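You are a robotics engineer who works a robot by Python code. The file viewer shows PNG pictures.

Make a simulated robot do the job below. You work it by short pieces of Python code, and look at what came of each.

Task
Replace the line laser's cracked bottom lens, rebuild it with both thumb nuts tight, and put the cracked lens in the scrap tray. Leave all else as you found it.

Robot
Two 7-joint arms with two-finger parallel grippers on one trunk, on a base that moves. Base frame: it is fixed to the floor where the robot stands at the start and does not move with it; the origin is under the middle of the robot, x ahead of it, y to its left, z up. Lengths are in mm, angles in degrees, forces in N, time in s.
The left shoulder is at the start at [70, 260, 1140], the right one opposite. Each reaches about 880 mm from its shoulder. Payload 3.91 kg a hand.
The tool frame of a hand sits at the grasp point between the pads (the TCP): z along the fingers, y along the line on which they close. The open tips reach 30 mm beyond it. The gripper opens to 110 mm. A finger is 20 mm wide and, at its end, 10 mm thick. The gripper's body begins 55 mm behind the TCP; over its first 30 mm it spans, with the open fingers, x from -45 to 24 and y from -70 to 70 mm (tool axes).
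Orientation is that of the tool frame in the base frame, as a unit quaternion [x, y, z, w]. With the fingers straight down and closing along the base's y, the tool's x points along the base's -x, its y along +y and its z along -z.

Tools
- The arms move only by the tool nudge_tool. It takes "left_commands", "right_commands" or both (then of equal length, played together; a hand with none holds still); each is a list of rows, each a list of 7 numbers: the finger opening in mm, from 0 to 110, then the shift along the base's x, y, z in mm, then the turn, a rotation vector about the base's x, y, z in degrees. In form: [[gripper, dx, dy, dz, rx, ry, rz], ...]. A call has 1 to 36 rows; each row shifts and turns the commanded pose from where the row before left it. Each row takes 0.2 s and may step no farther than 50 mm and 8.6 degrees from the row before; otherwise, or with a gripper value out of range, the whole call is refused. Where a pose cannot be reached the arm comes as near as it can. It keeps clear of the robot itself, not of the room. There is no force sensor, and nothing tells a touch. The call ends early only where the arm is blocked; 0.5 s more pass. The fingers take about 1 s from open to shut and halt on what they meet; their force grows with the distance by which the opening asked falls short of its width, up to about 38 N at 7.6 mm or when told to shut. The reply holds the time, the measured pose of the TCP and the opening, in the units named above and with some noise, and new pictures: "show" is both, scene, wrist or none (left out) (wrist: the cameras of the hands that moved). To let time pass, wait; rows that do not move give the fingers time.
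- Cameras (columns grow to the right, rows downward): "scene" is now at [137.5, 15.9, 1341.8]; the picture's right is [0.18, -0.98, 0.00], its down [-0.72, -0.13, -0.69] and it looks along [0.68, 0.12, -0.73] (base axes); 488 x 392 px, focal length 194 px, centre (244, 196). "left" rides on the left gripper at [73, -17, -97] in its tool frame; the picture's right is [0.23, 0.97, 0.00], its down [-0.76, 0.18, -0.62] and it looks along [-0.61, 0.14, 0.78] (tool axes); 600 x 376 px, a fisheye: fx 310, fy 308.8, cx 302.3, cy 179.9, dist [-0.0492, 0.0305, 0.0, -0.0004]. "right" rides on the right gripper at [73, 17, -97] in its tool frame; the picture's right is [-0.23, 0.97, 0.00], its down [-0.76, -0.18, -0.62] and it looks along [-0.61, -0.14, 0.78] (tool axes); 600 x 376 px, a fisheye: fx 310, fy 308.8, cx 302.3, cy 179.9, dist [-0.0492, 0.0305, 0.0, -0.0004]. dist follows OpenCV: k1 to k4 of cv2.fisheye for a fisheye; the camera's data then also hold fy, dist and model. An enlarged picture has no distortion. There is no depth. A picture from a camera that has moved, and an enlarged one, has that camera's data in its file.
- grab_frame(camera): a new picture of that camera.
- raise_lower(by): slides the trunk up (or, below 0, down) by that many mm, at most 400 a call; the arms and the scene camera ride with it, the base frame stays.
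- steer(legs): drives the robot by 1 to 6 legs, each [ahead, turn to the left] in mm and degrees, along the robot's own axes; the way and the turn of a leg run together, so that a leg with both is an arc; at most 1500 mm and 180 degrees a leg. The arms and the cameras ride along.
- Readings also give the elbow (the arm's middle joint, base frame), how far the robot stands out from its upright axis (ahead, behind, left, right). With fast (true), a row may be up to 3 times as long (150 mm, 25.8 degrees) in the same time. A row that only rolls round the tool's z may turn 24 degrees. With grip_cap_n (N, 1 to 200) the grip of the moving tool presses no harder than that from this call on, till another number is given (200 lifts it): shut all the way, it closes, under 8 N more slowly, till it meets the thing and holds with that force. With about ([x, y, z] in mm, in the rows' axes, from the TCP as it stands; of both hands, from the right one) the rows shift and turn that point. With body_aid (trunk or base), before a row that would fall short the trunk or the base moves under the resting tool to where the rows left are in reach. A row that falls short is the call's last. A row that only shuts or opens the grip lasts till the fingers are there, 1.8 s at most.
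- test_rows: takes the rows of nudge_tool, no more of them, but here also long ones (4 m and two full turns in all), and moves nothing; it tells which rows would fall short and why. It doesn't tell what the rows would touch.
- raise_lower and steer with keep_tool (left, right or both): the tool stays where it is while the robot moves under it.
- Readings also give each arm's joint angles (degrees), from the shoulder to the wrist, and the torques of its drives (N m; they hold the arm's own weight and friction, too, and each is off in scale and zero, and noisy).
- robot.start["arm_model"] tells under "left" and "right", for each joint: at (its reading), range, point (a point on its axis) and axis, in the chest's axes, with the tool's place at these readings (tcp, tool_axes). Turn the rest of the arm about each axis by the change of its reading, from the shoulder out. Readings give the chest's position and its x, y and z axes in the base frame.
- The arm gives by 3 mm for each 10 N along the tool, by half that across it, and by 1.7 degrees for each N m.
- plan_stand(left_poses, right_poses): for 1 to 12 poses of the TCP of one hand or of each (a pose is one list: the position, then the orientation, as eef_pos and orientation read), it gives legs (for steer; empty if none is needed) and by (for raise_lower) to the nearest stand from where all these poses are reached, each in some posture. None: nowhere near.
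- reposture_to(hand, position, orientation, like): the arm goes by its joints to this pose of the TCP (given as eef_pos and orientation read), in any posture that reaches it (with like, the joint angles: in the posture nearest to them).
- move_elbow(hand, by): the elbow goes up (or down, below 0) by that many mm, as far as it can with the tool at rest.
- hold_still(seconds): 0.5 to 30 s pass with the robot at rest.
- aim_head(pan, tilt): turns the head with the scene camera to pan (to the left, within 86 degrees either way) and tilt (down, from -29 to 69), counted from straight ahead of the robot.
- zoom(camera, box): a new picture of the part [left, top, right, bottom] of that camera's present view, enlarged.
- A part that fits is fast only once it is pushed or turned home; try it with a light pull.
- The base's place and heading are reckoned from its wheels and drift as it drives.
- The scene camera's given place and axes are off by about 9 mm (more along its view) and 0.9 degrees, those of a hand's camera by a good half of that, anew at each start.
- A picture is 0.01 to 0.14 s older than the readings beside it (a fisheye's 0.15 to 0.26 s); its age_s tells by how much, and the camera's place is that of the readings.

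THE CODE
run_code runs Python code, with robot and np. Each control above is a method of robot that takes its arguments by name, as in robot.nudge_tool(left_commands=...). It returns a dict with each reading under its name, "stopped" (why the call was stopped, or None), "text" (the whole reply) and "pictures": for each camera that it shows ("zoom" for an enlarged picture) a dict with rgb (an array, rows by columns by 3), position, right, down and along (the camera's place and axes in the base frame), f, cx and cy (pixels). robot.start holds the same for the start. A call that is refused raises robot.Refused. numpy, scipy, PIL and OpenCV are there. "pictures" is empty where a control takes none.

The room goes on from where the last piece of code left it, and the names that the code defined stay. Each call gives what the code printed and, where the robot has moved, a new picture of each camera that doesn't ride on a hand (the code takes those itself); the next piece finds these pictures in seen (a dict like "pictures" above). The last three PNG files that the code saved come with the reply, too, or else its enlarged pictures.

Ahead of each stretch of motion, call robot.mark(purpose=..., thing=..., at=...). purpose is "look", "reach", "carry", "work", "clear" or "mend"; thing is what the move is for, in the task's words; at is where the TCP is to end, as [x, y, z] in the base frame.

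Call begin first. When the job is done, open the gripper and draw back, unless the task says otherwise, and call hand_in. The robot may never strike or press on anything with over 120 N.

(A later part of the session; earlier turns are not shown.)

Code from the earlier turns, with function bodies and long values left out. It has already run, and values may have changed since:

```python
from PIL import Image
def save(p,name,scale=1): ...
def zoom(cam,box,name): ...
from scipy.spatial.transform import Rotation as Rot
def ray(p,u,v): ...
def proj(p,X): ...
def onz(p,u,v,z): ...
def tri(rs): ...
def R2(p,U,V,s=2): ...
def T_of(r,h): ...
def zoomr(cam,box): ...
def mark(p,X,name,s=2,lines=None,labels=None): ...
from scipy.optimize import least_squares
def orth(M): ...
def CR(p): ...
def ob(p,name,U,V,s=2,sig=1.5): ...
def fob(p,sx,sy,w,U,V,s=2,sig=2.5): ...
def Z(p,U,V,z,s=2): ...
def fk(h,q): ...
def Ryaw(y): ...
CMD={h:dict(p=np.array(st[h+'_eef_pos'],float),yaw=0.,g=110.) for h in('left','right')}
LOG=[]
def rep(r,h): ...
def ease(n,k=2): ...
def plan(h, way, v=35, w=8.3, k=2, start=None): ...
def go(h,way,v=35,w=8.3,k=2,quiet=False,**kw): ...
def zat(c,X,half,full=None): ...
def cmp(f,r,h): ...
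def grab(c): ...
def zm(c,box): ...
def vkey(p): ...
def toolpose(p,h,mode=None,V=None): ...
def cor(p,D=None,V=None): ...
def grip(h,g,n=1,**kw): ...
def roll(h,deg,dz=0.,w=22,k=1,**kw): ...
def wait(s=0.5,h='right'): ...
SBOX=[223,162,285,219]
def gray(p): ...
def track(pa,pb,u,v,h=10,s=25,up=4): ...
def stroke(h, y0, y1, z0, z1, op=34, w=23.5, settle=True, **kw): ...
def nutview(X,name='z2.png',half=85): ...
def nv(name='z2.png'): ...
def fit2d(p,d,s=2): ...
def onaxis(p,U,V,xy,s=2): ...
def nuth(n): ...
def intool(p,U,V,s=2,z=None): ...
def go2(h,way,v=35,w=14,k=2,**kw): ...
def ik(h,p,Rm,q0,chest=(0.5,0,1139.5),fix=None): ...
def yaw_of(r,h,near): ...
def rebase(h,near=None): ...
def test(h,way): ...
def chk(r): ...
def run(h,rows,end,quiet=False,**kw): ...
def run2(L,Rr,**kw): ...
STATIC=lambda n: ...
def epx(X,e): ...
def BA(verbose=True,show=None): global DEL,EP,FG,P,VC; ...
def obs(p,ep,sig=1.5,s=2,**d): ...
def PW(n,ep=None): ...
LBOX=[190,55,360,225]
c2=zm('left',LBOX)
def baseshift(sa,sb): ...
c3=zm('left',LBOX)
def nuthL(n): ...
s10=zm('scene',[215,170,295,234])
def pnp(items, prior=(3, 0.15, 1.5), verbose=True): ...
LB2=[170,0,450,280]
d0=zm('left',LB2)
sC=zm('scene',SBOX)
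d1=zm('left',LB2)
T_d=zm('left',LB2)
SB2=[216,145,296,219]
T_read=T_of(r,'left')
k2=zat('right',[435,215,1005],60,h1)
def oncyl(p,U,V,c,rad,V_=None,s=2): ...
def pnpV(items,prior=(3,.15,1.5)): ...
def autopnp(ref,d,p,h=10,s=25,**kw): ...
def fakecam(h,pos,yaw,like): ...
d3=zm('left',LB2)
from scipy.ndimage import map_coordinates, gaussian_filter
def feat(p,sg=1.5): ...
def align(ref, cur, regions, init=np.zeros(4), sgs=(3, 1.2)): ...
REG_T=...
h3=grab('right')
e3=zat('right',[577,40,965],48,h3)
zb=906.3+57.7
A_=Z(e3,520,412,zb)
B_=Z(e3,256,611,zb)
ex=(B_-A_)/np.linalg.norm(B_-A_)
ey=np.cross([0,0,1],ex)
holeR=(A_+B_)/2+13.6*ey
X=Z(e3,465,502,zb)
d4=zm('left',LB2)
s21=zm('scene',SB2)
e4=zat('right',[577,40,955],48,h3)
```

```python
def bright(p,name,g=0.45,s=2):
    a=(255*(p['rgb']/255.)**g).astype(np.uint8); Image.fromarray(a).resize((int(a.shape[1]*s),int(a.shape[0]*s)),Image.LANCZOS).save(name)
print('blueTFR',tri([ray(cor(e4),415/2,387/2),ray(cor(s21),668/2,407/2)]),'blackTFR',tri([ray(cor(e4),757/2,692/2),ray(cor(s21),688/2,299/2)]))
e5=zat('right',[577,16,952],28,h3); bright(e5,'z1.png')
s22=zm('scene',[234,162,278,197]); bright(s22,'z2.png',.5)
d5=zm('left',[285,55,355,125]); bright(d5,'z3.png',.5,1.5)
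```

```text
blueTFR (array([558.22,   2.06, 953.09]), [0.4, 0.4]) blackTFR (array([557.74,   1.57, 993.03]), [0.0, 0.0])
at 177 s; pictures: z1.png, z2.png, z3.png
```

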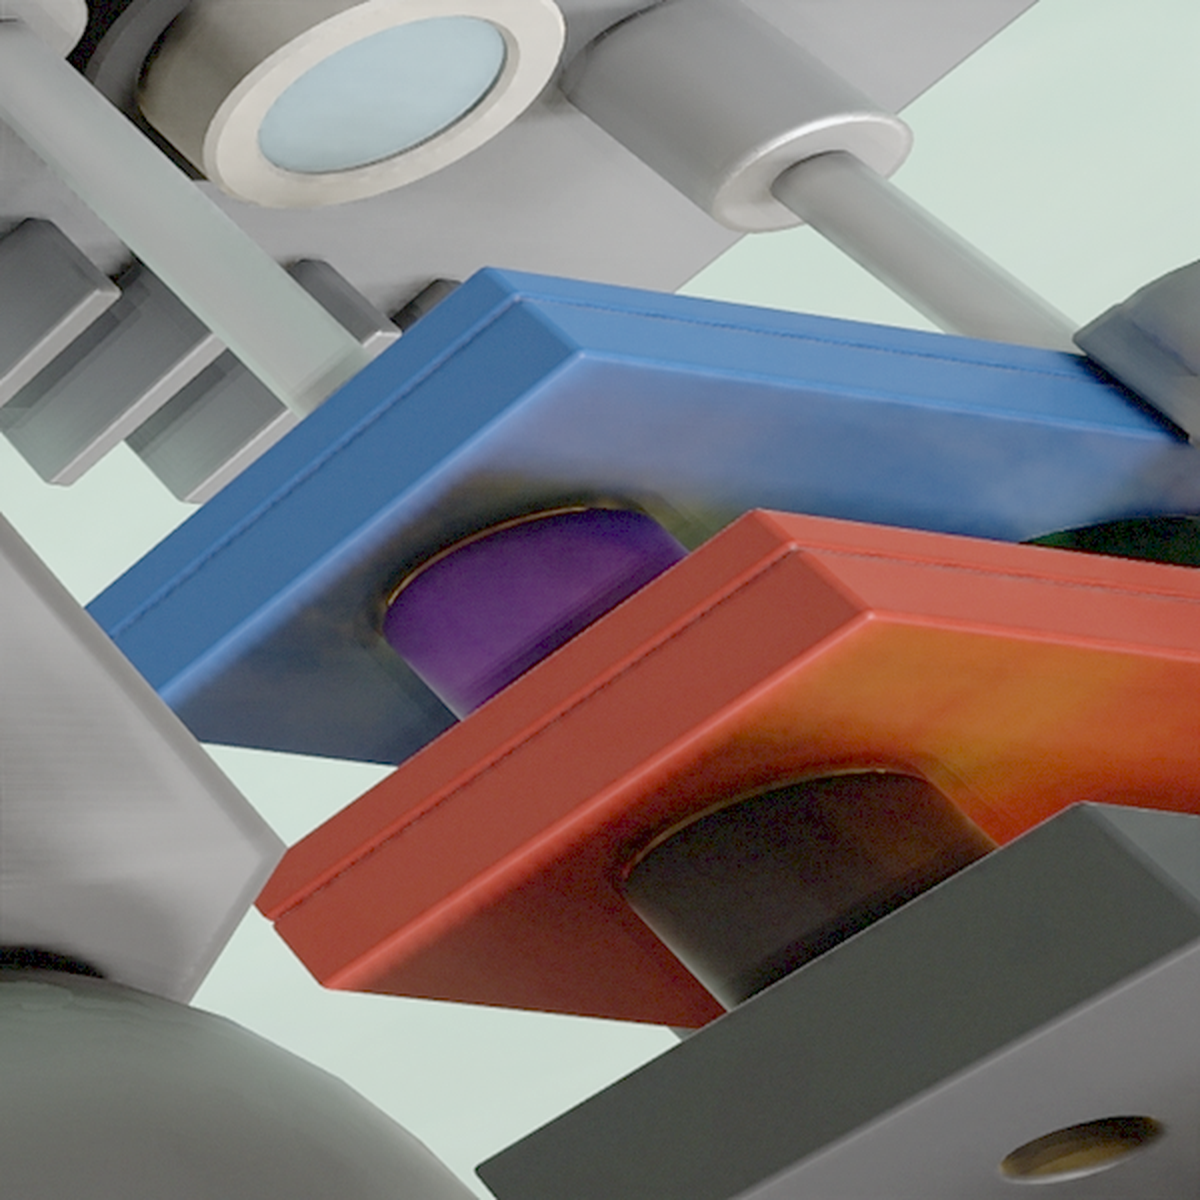

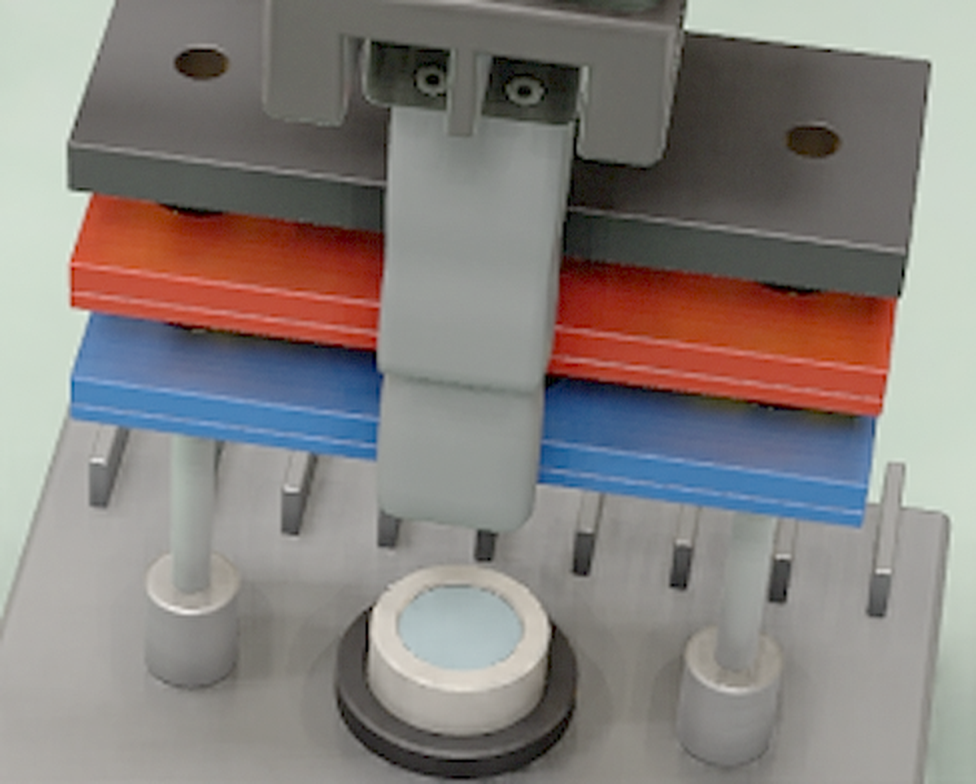

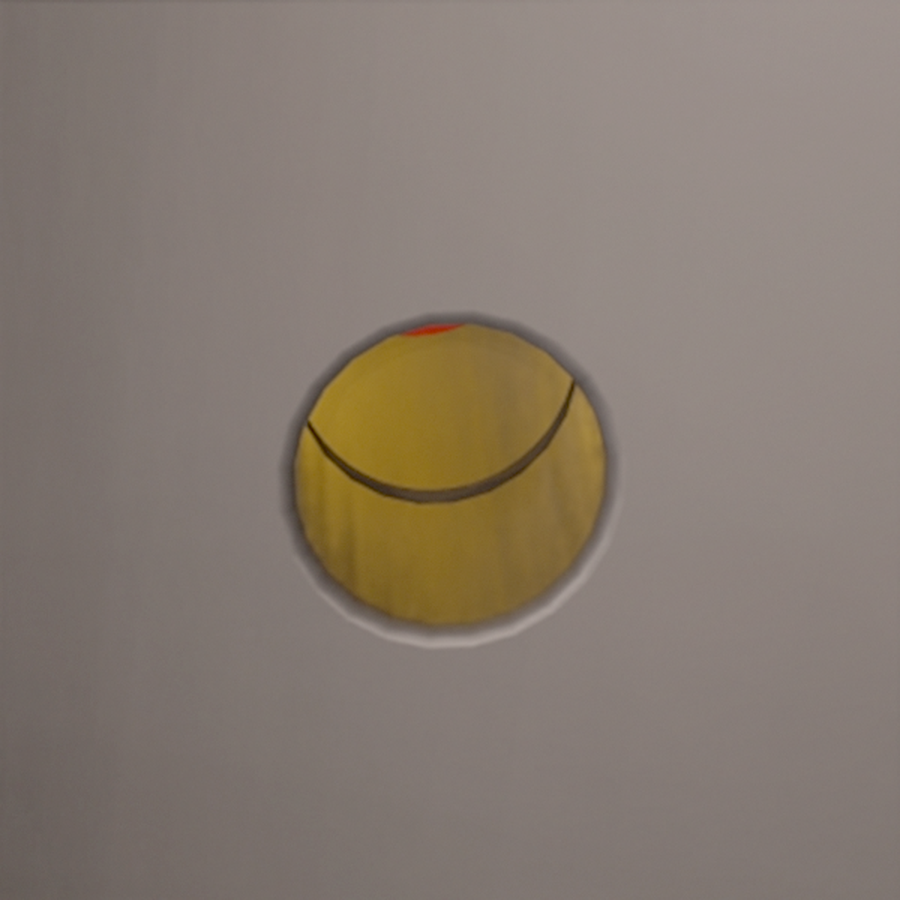

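```python
def az(p,U,V):
    o,d=ray(cor(p),U/2,V/2); return np.arctan2(d[1],d[0])
o=cor(e5)['position']; D=np.linalg.norm(PW('postR')[:2]-o[:2]); print(o,D)
for nm,L_,R_ in (('post',[(150,272),(300,418)],[(200,192),(360,347)]),('spacer',[(388,637),(458,718)],[(650,517),(688,551)]),('foot',[(624,890),(728,1010)],[(928,779),(997,846)])):
    a=[az(e5,*q) for q in L_]; b=[az(e5,*q) for q in R_]; m=(np.mean(a)+np.mean(b))/2
    print(nm,np.array(a)*D,np.array(b)*D,'mid',round(m*D,2),'dia',round(abs(np.mean(a)-np.mean(b))*D,2),'az',np.degrees(m))
# plate hole azimuth from the black plate's top hole
print('black hole',az(e5,1081,1149)*D)
print('blue corner',Z(e5,581,354,953.1),'rim pts',[Z(e5,u,v,953.1)[:2] for u,v in ((386,615),(420,567),(480,532),(540,513),(600,506),(645,514))])
def circ(Q):
    Q=np.array(Q); s=least_squares(lambda c:np.hypot(*(Q-c).T)-8,Q.mean(0)+[2,5]); return s.x,s.fun
print(circ([Z(e5,u,v,953.1)[:2] for u,v in ((386,615),(420,567),(480,532),(540,513),(600,506),(645,514))]))
print('blue end edge',Z(e5,165,695,953.1),'front edge',Z(e5,1180,441,953.1))
```

```text
[ 465.62 -203.89 1072.  ] 246.64334833382088
post [268.86 269.09] [274.92 274.85] mid 271.93 dia 5.91 az 63.169640586428535
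spacer [263.63 263.34] [279.27 279.32] mid 271.39 dia 15.81 az 63.04409931109272
foot [263.46 263.08] [279.07 278.96] mid 271.14 dia 15.75 az 62.987302875345144
black hole 270.98515982188695
blue corner [557.73   1.68 953.1 ] rim pts [array([582.27,  10.34]), array([577.44,   8.51]), array([573.61,   9.52]), array([571.25,  11.84]), array([569.95,  15.16]), array([570.12,  18.78])]
(array([577.69,  16.58]), array([-0.27,  0.07,  0.16, -0.01, -0.13, -0.11]))
blue end edge [592.72   2.12 953.1 ] front edge [557.89  46.72 953.1 ]
at 177 s; pictures: none, as the robot has not moved
```

```python
bR=tri([ray(cor(e4),105/2,222/2),ray(cor(s21),604/2,495/2)]); bL=tri([ray(cor(e4),541/2,291/2),ray(cor(s21),346/2,459/2)])
hR=tri([ray(cor(e4),682/2,808/2),ray(cor(s21),643/2,245/2)])
print('bossR',bR,'bossL',bL,'black hole R',hR)
# lateral (y) offsets in the scene picture s22: azimuths of posts and of the black plate's holes
o=cor(s22)['position']
for nm,post,hole in (('L',[(171,450),(213,450)],(201,63)),('R',[(731,530),(772,530)],(813,141))):
    D=np.linalg.norm(PW('post'+nm)[:2]-o[:2]); print(nm,'hole-post lateral',round((az(s22,*hole)-np.mean([az(s22,*q) for q in post]))*D,2))
for l in LOG[-12:]:
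    if l[0]=='left': print(l[1]['p'],l[2]['left_eef_pos'])
print(T_read[0])
```

```text
bossR (array([576.26,  16.39, 898.32]), [0.4, 0.4]) bossL (array([576.19,  96.  , 898.55]), [0.6, 0.6]) black hole R (array([577.48,  15.28, 993.19]), [0.0, 0.0])
L hole-post lateral -0.73
R hole-post lateral -0.87
[577.   55.8 986. ] [577.3, 56.6, 988.3]
[577.   55.7 968. ] [576.7, 56.0, 975.3]
[578.4  55.8 979. ]
at 177 s; pictures: none, as the robot has not moved
```

```python
robot.mark(purpose='mend',thing='plate stack',at=[576.5,56.4,968])
r=go('left',[([576.5,56.5,975.5],None,None)],v=4,k=1)
r=wait(h='left'); d6=zm('left',LB2); print('pose',align(T_d,d6,REG_T))
robot.mark(purpose='carry',thing='plate stack',at=[576.5,56.4,926])
r=go('left',[([576.5,56.5,969],None,None)],v=2,k=1)
r=wait(h='left'); d6=zm('left',LB2); print('pose',align(T_d,d6,REG_T))
print('stack in hand',track(T_d,d6,313,241,30,6),track(T_d,d6,212,80,14,6),track(T_d,d6,226,66,8,6))
e6=zat('right',[577,16,952],28,h3); bright(e6,'z1.png')
```

```text
left t 177.4 stop None cmd [576.5  56.5 975.5] 270.1 | err [1.5 1.6 1.1] [0.16 0.32 0.14] w 40.1
   q [118.1, -0.2, -123.4, 78.5, -62.7, 34.2, 78.9] tq [23.62, 3.0, 5.39, -4.54, 0.02, -0.13, -0.01] chest [0.1, -0.1, 1140.4]
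left t 177.9 stop None cmd [576.5  56.5 975.5] 270.1 | err [1.  1.3 1.3] [0.16 0.16 0.14] w 40.1
   q [118.2, -0.2, -123.3, 78.7, -62.7, 34.1, 79.1] tq [23.85, 3.63, 5.98, -4.0, -0.05, -0.08, -0.04] chest [0.3, -0.2, 1140.6]
pose (array([ 0.41,  1.15, -1.07]), array([-0.12,  0.05,  0.01]), 0.022)
left t 179.2 stop None cmd [576.5  56.5 969. ] 270.1 | err [1.8 0.  2.3] [0.16 0.16 0.14] w 40.1
   q [118.0, -0.5, -124.6, 79.1, -60.9, 34.0, 80.0] tq [22.95, 3.13, 5.64, -4.29, 0.04, -0.08, -0.05] chest [0.2, -0.1, 1140.5]
left t 179.7 stop None cmd [576.5  56.5 969. ] 270.1 | err [1.9 0.  2.2] [0.16 0.16 0.14] w 40.1
   q [118.0, -0.5, -124.5, 79.1, -60.9, 34.0, 80.0] tq [23.06, 3.69, 5.63, -4.18, 0.03, 0.01, -0.07] chest [0.3, -0.1, 1140.5]
pose (array([ 0.01,  0.34, -7.44]), array([-0.07,  0.06,  0.01]), 0.015)
stack in hand (array([-0.25, -0.25]), 0.93) (array([-0.25,  0.  ]), 1.0) (array([-0.25,  0.  ]), 0.99)
at 180 s; pictures: scene, z1.png
```

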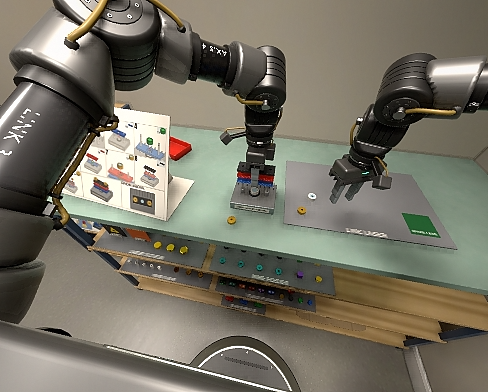

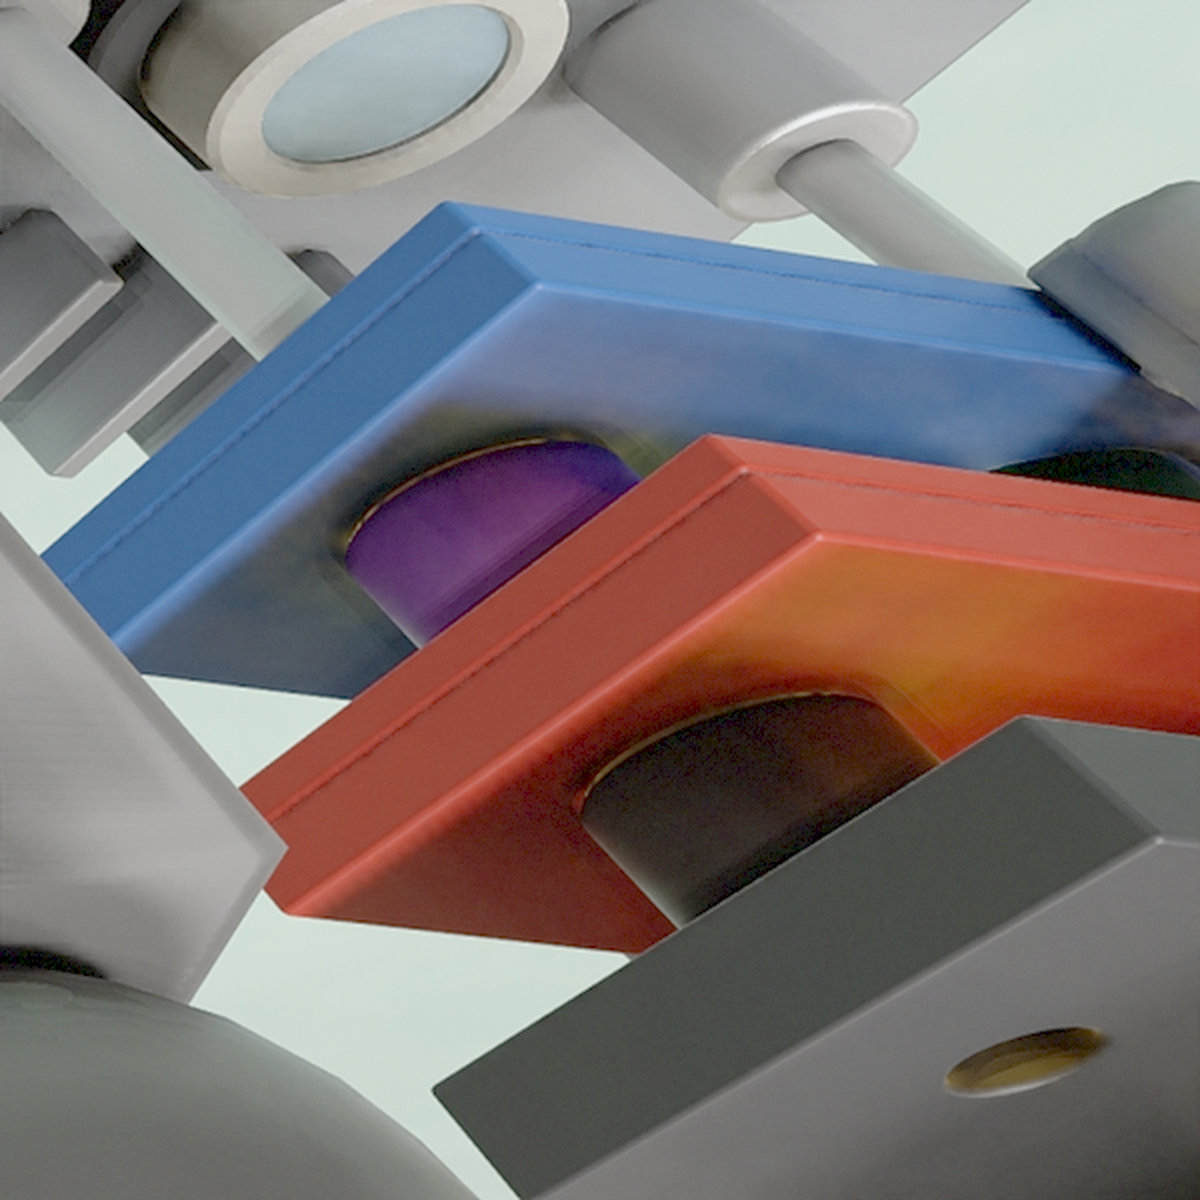

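```python
ok=True
for z,v in ((956.5,4),(949,4),(936,5)):
    r=go('left',[([576.5,56.5,z],None,None)],v=v,k=1)
    if r['left_eef_pos'][2]-z>4.3: ok=False; print('lagging'); break
if ok: r=go('left',[([576.5,56.5,924.0],None,None)],v=4,k=1)
r=wait(h='left'); d7=zm('left',LB2); save(d7,'z2.png',2)
print('stack in hand',track(T_d,d7,212,80,14,6),track(T_d,d7,226,66,8,6),'base vs seated',track(d0,d7,560,62,14,14),track(d0,d7,455,82,14,14))
s23=zm('scene',SBOX); save(s23,'z3.png',2); print(baseshift(sC,s23))
e7=zat('right',[577,40,920],45,h3); bright(e7,'z1.png',.6)
```

```text
left t 181.0 stop None cmd [576.5  56.5 956.5] 270.1 | err [ 1.6 -1.   2.8] [0.16 0.16 0.14] w 40.1
   q [116.8, -0.5, -124.6, 79.4, -60.6, 32.6, 80.4] tq [22.85, 3.0, 5.76, -3.97, 0.12, 0.04, -0.04] chest [0.4, -0.1, 1140.5]
left t 181.9 stop None cmd [576.5  56.5 949. ] 270.1 | err [ 1.5 -0.6  1.4] [0.16 0.32 0.06] w 40.1
   q [115.9, -0.5, -124.7, 79.3, -60.2, 31.9, 80.4] tq [23.81, 3.3, 6.08, -4.27, 0.43, -0.24, -0.07] chest [0.6, -0.1, 1140.4]
left t 183.0 stop None cmd [576.5  56.5 936. ] 270.1 | err [0.7 0.2 1.2] [0.16 0.16 0.14] w 40.1
   q [114.5, -0.4, -124.9, 79.5, -59.8, 30.4, 80.6] tq [23.5, 3.25, 5.74, -4.15, 0.1, -0.29, -0.06] chest [0.1, -0.1, 1140.5]
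left t 184.1 stop None cmd [576.5  56.5 924. ] 270.1 | err [ 0.8 -0.6  5. ] [0.24 0.08 0.14] w 40.1
   q [113.4, -0.4, -125.0, 79.3, -59.5, 29.3, 80.6] tq [19.96, 2.44, 4.65, -2.89, 0.16, 0.07, -0.05] chest [-1.3, 0.9, 1138.9]
left t 184.6 stop None cmd [576.5  56.5 924. ] 270.1 | err [ 0.9 -0.6  5. ] [0.24 0.08 0.14] w 40.1
   q [113.4, -0.4, -125.0, 79.3, -59.5, 29.3, 80.6] tq [20.25, 2.43, 4.8, -3.08, 0.25, -0.1, -0.03] chest [-1.1, 0.9, 1138.8]
stack in hand (array([-0.25,  0.  ]), 0.99) (array([-0.25, -0.25]), 0.99) base vs seated (array([-2.75,  0.  ]), 1.0) (array([-2.75,  0.25]), 1.0)
[([-0.25, 1.0], 0.98), ([0.25, 1.25], 0.99), ([0.0, 1.0], 0.99)]
at 185 s; pictures: scene, z2.png, z3.png, z1.png
```

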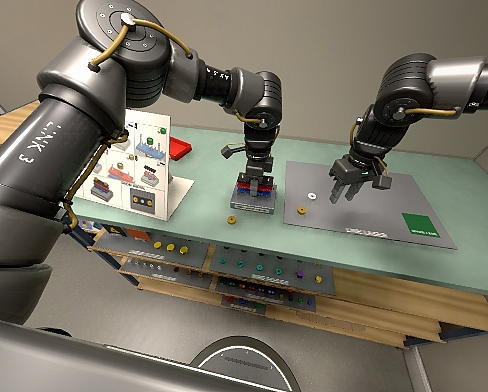

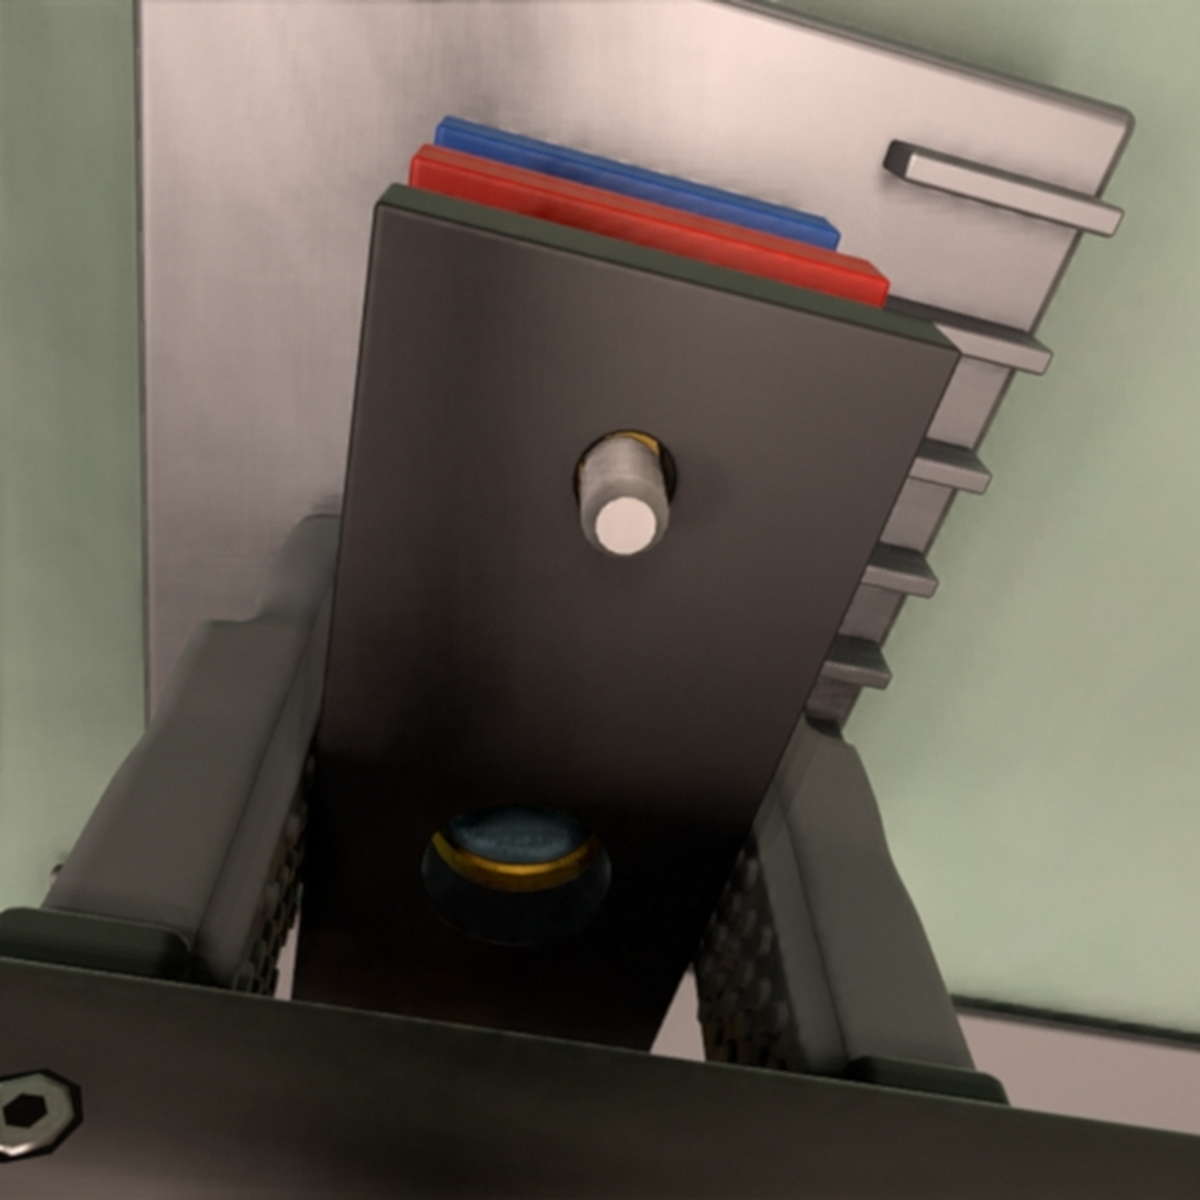

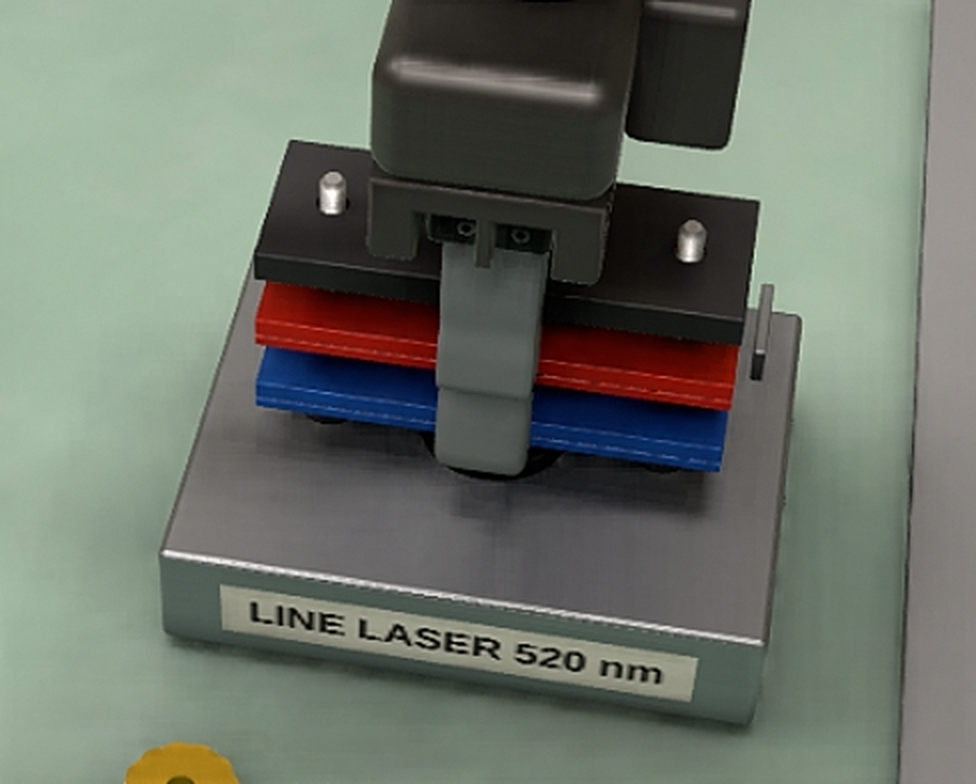

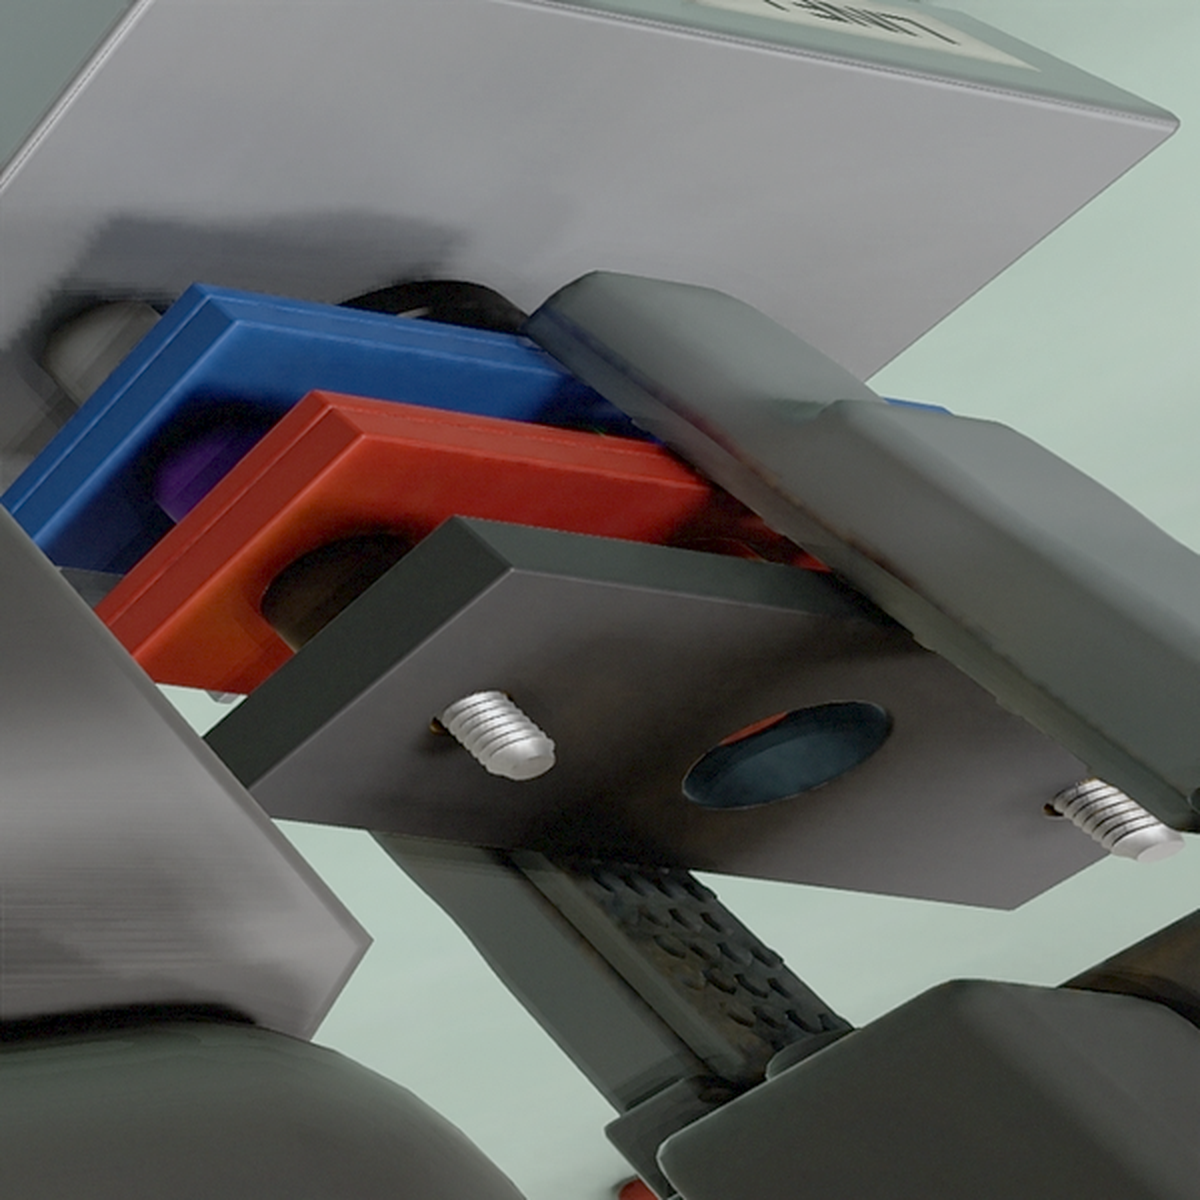

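```python
robot.mark(purpose='clear',thing='plate stack',at=[576.5,56.5,1000])
rows,e=plan('left',[([576.5,56.5,926.5],None,None)],v=4); e['g']=52
r=run('left',rows+[[52,0,0,0,0,0,0]],e)
n2w=Z(s10,202,602,866.5); print('nut2',n2w, tri([ray(cor(s10),101,301),ray(cor(k2),126/2,811/2)]))
robot.mark(purpose='reach',thing='left thumb nut',at=[n2w[0],n2w[1],885])
r=go('left',[([576.5,56.5,990],None,52),([560,64,1005],278,50),([490,100,990],305,44),([n2w[0],n2w[1],945],322,40),([n2w[0],n2w[1],920],330,40)],v=[22,25,35,35,18])
r=wait(h='left')
d8=zm('left',LBOX); mark(cor(d8),[n2w],'z2.png'); s24=zm('scene',[215,170,295,234]); save(s24,'z3.png',2)
e8=zat('right',[577,45,925],50,h3); bright(e8,'z1.png',.7)
```

```text
left t 185.2 stop None cmd [576.5  56.5 926.5] 270.1 | err [ 1.2 -0.7  2.3] [0.24 0.08 0.14] w 51.5
   q [113.5, -0.4, -124.9, 79.4, -59.5, 29.3, 80.7] tq [22.53, 2.34, 5.48, -4.03, 0.05, 0.03, -0.06] chest [-0.1, -0.8, 1141.5]
nut2 [470.55 109.07 866.5 ] (array([472.51, 109.7 , 863.65]), [0.2, 0.2])
left t 188.3 stop None cmd [470.6 109.1 920. ] 330.0 | err [-0.6  0.3  1.5] [0.03 0.11 0.23] w 40.1
   q [111.9, 14.6, -112.4, 111.5, -67.0, 13.8, 155.7] tq [20.39, 1.2, 6.89, -1.7, 0.04, -0.02, -0.04] chest [-0.2, -0.7, 1141.4]
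left t 188.8 stop None cmd [470.6 109.1 920. ] 330.0 | err [-0.4  0.3  1.7] [0.03 0.11 0.2 ] w 40.1
   q [111.9, 14.6, -112.4, 111.5, -67.0, 13.8, 155.7] tq [19.59, 0.42, 6.67, -2.05, 0.13, -0.01, -0.14] chest [-0.2, -0.7, 1141.4]
at 189 s; pictures: scene, z2.png, z3.png, z1.png
```

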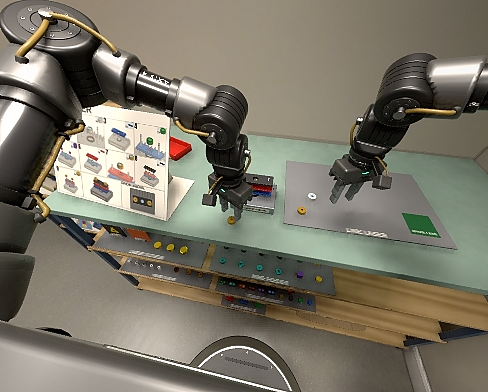

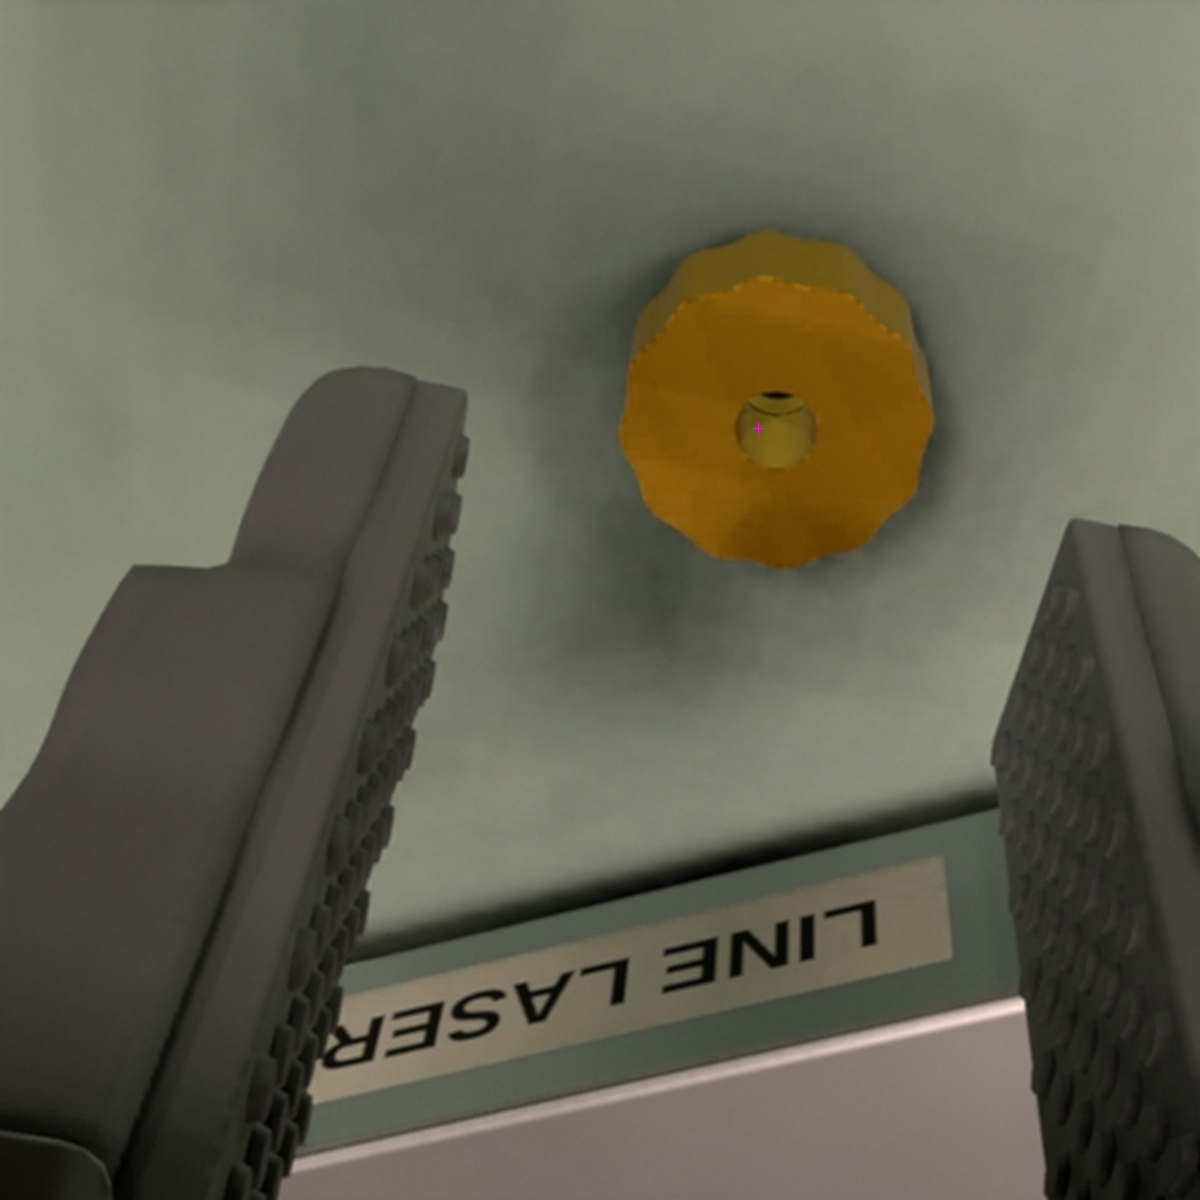

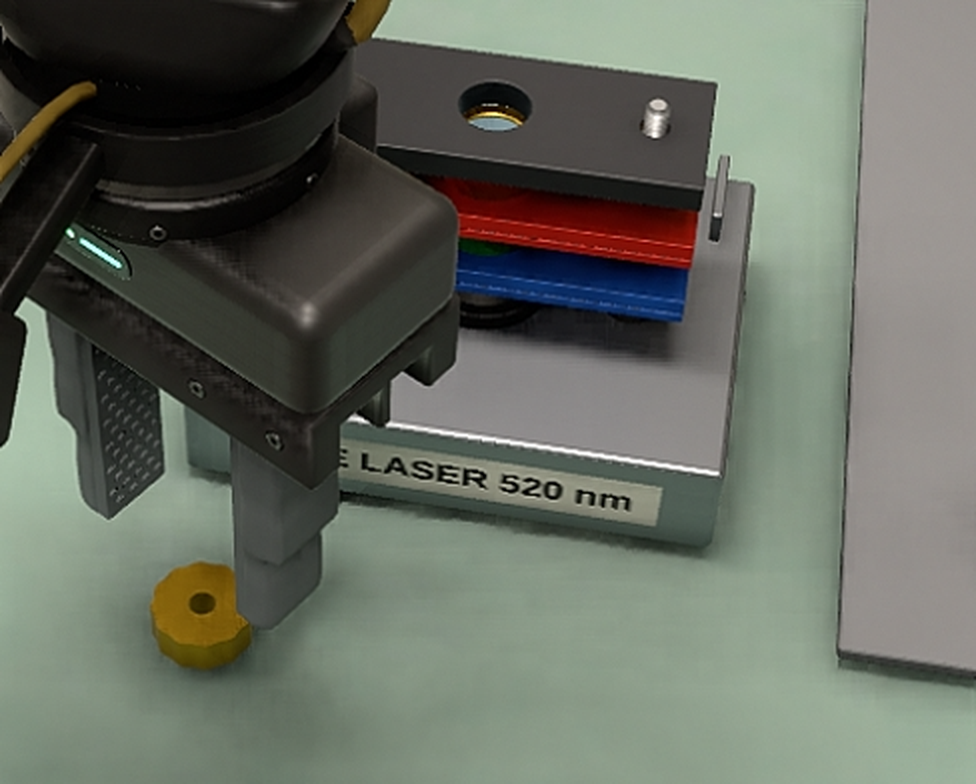

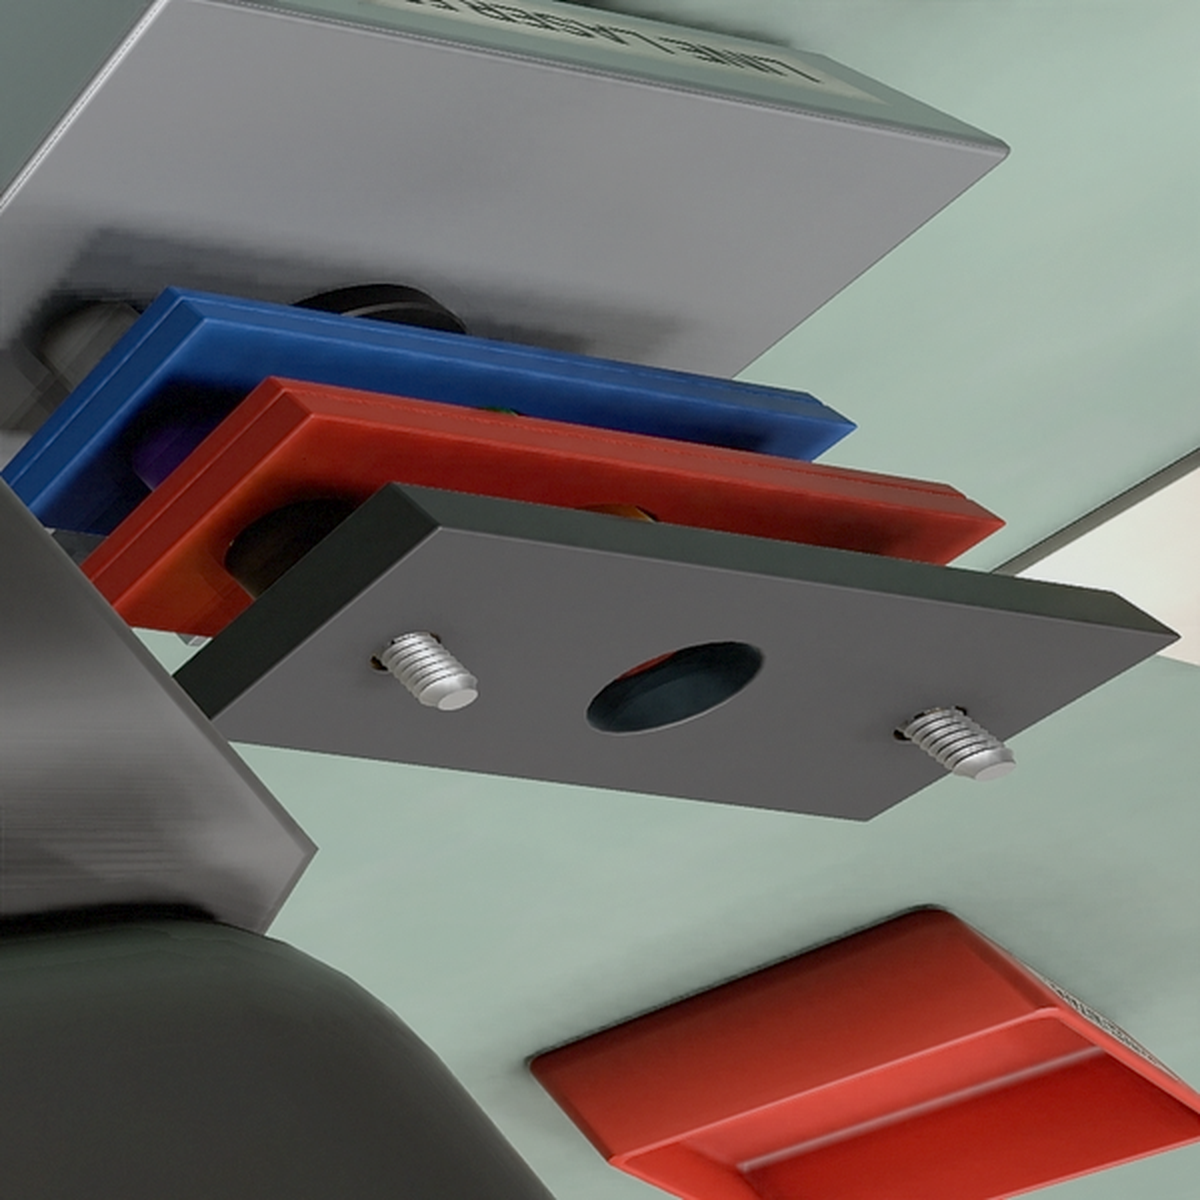

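```python
n2w=Z(d8,776,431,866.3); t,R=toolpose(d8,'left'); print(n2w,n2w-t)
tgt=CMD['left']['p']+(n2w-t)+[0,0,18.6]
rows,e=plan('left',[(tgt,None,36)],v=12); 
r=run('left',rows,e)
r=wait(h='left'); d9=zm('left',LBOX); save(d9,'z1.png',2)
sh,sc=track(c2,d9,372,333,28,30); x=intool(d9,744+2*sh[0],666.5+2*sh[1],z=r['left_eef_pos'][2]-866.3); print('nut in tool',x,sc)
```

```text
[471.25 110.33 866.3 ] [  1.39   1.31 -55.77]
left t 190.4 stop None cmd [471.9 110.4 882.8] 330.0 | err [ 0.3 -1.8  2.1] [0.06 0.22 0.2 ] w 36.6
   q [107.5, 14.1, -114.1, 110.3, -65.9, 9.4, 154.6] tq [20.05, 0.01, 6.93, -1.9, 0.14, -0.03, -0.08] chest [-0.2, -0.7, 1141.4]
left t 190.9 stop None cmd [471.9 110.4 882.8] 330.0 | err [ 0.2 -1.9  2.2] [0.03 0.11 0.2 ] w 36.6
   q [107.5, 14.1, -114.1, 110.3, -65.9, 9.4, 154.6] tq [20.87, 0.96, 7.08, -1.44, 0.08, 0.05, -0.1] chest [-0.2, -0.7, 1141.4]
nut in tool [ 3.81  3.08 18.7 ] 0.37
at 191 s; pictures: scene, z1.png
```

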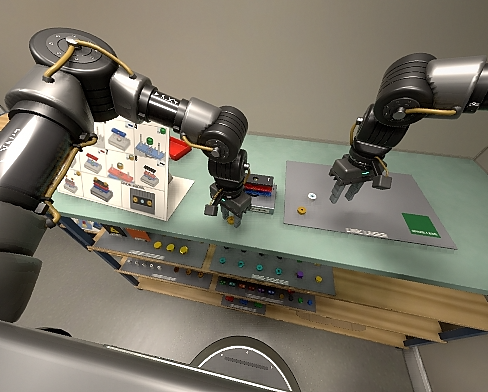

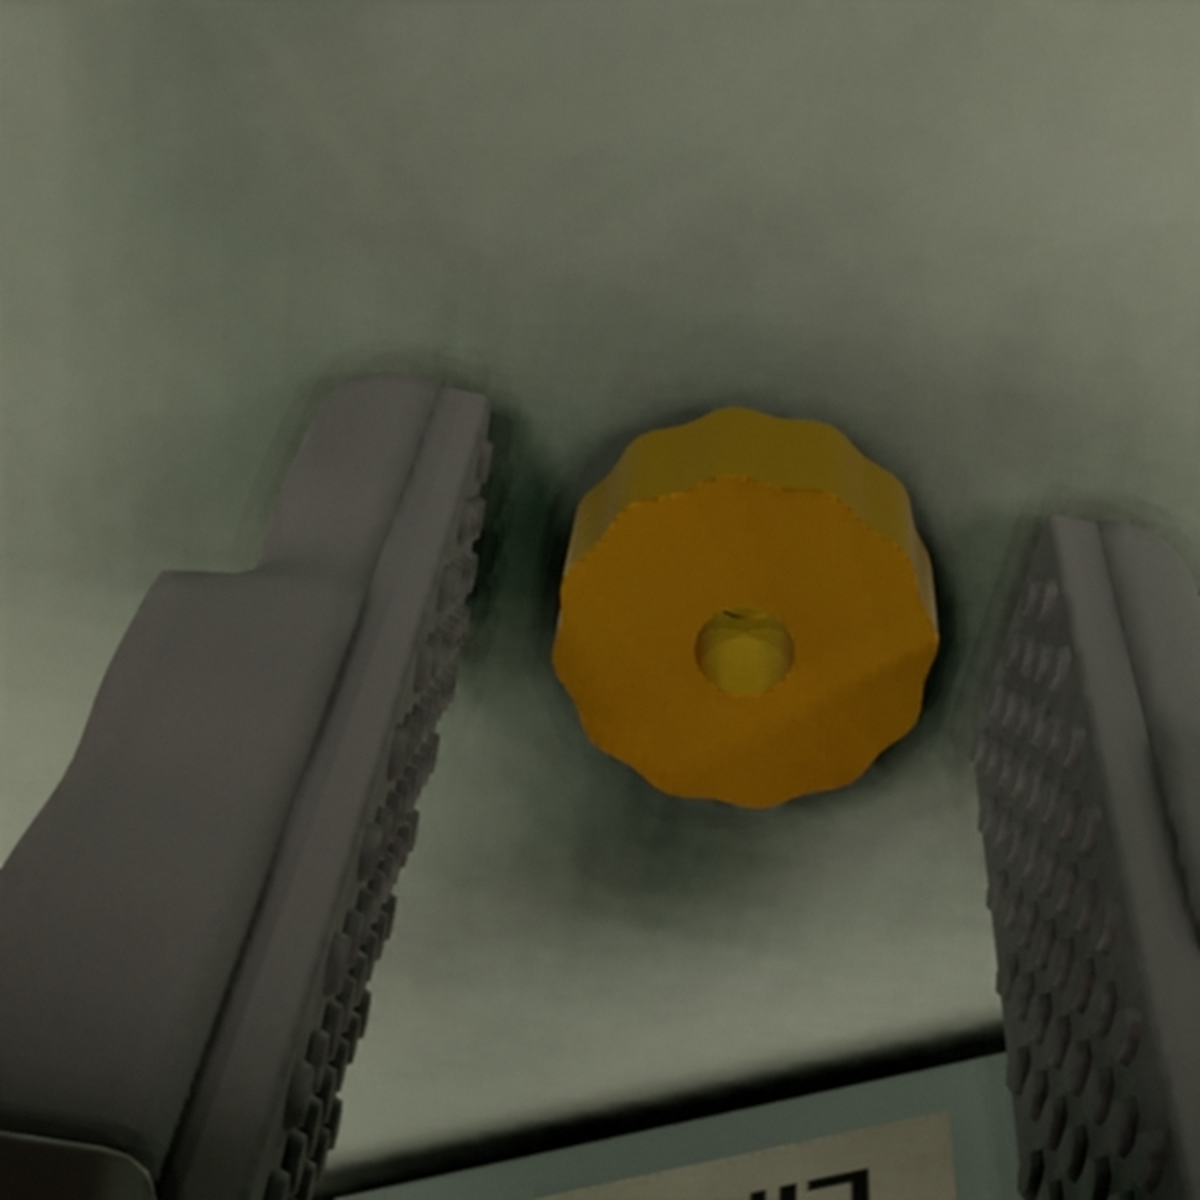

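```python
def nutfit(p,tips,rad=13.06):
    def f(z):
        Q=np.array([intool(p,u,v,z=z)[:2] for u,v in tips]); s=least_squares(lambda c:np.hypot(*(Q-c[:2]).T)-c[2],np.r_[Q.mean(0),13]); return s.x,Q
    a,b=f(15)[0][2],f(22)[0][2]; z=15+7*(rad-a)/(b-a); c,Q=f(z)
    an=np.arctan2(*(Q-c[:2]).T[::-1]); ph=np.degrees(np.angle(np.exp(12j*an).mean()))/12
    return np.r_[c[:2],z],ph
tips9=[(553,660),(563,573),(630,503),(735,476),(838,492),(912,555),(938,641),(918,726),(854,787),(760,809),(667,795),(591,742)]
tips3=[(546,678),(560,594),(624,521),(731,494),(837,512),(911,574),(940,660),(917,748),(850,810),(756,832),(660,816),(584,762)]
print(nutfit(d9,tips9),nutfit(c3,tips3))
```

```text
(array([-0.5 ,  0.26, 21.34]), np.float64(13.852514413784112)) (array([-0.41,  0.15, 18.55]), np.float64(14.16408707729943))
at 191 s; pictures: none, as the robot has not moved
```

```python
r=grip('left',0,grip_cap_n=25)
assert 23<r['left_gripper_width']<27
p0=CMD['left']['p']
robot.mark(purpose='carry',thing='left thumb nut',at=[576.4,96.2,985])
r=go('left',[(p0+[0,0,30],None,None),([485,106,985],340,None),([520,102,1010],348,None),([570,96.5,1008],357,None),([576.4,96.0,1000],358.3,None),([576.4,96.0,992],358.3,None)],v=[18,38,35,30,14,7])
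r=wait(h='left')
d10=zm('left',LBOX); mark(cor(d10),[PW(k) for k in ('postL','blackTFL','blackTRL','hole','redTFL','blueTFL')],'z1.png')
d11=zm('left',[110,0,400,200]); mark(cor(d11),[PW(k) for k in ('postL','postR','baseTFL','baseTFR','baseTRR','blackTFL','blackTFR','blackTRR')],'z2.png')
s25=zm('scene',SBOX); save(s25,'z3.png',2)
```

```text
left t 191.8 stop None cmd [471.9 110.4 882.8] 330.0 | err [ 0.7 -1.9  2. ] [0.06 0.22 0.2 ] w 25.2
   q [107.5, 14.1, -114.1, 110.1, -65.9, 9.5, 154.5] tq [20.2, 0.3, 6.69, -1.64, 0.04, -0.01, -0.08] chest [-0.3, -0.7, 1141.5]
left t 194.4 stop None cmd [576.4  96.  992. ] 358.3 | err [ 1.3 -0.3  3.4] [-0.12 -0.23  0.1 ] w 25.0
   q [116.3, 7.1, -114.9, 80.7, -73.0, 29.1, 160.6] tq [22.21, 2.37, 6.58, -3.18, 0.18, -0.03, -0.04] chest [-0.3, -1.0, 1141.4]
left t 194.9 stop None cmd [576.4  96.  992. ] 358.3 | err [ 1.3 -0.1  3.5] [-0.23 -0.23  0.1 ] w 25.0
   q [116.3, 7.1, -114.8, 80.7, -73.1, 29.1, 160.5] tq [22.99, 2.12, 6.58, -3.16, 0.06, 0.06, -0.08] chest [-0.2, -0.9, 1141.4]
at 195 s; pictures: scene, z1.png, z2.png, z3.png
```

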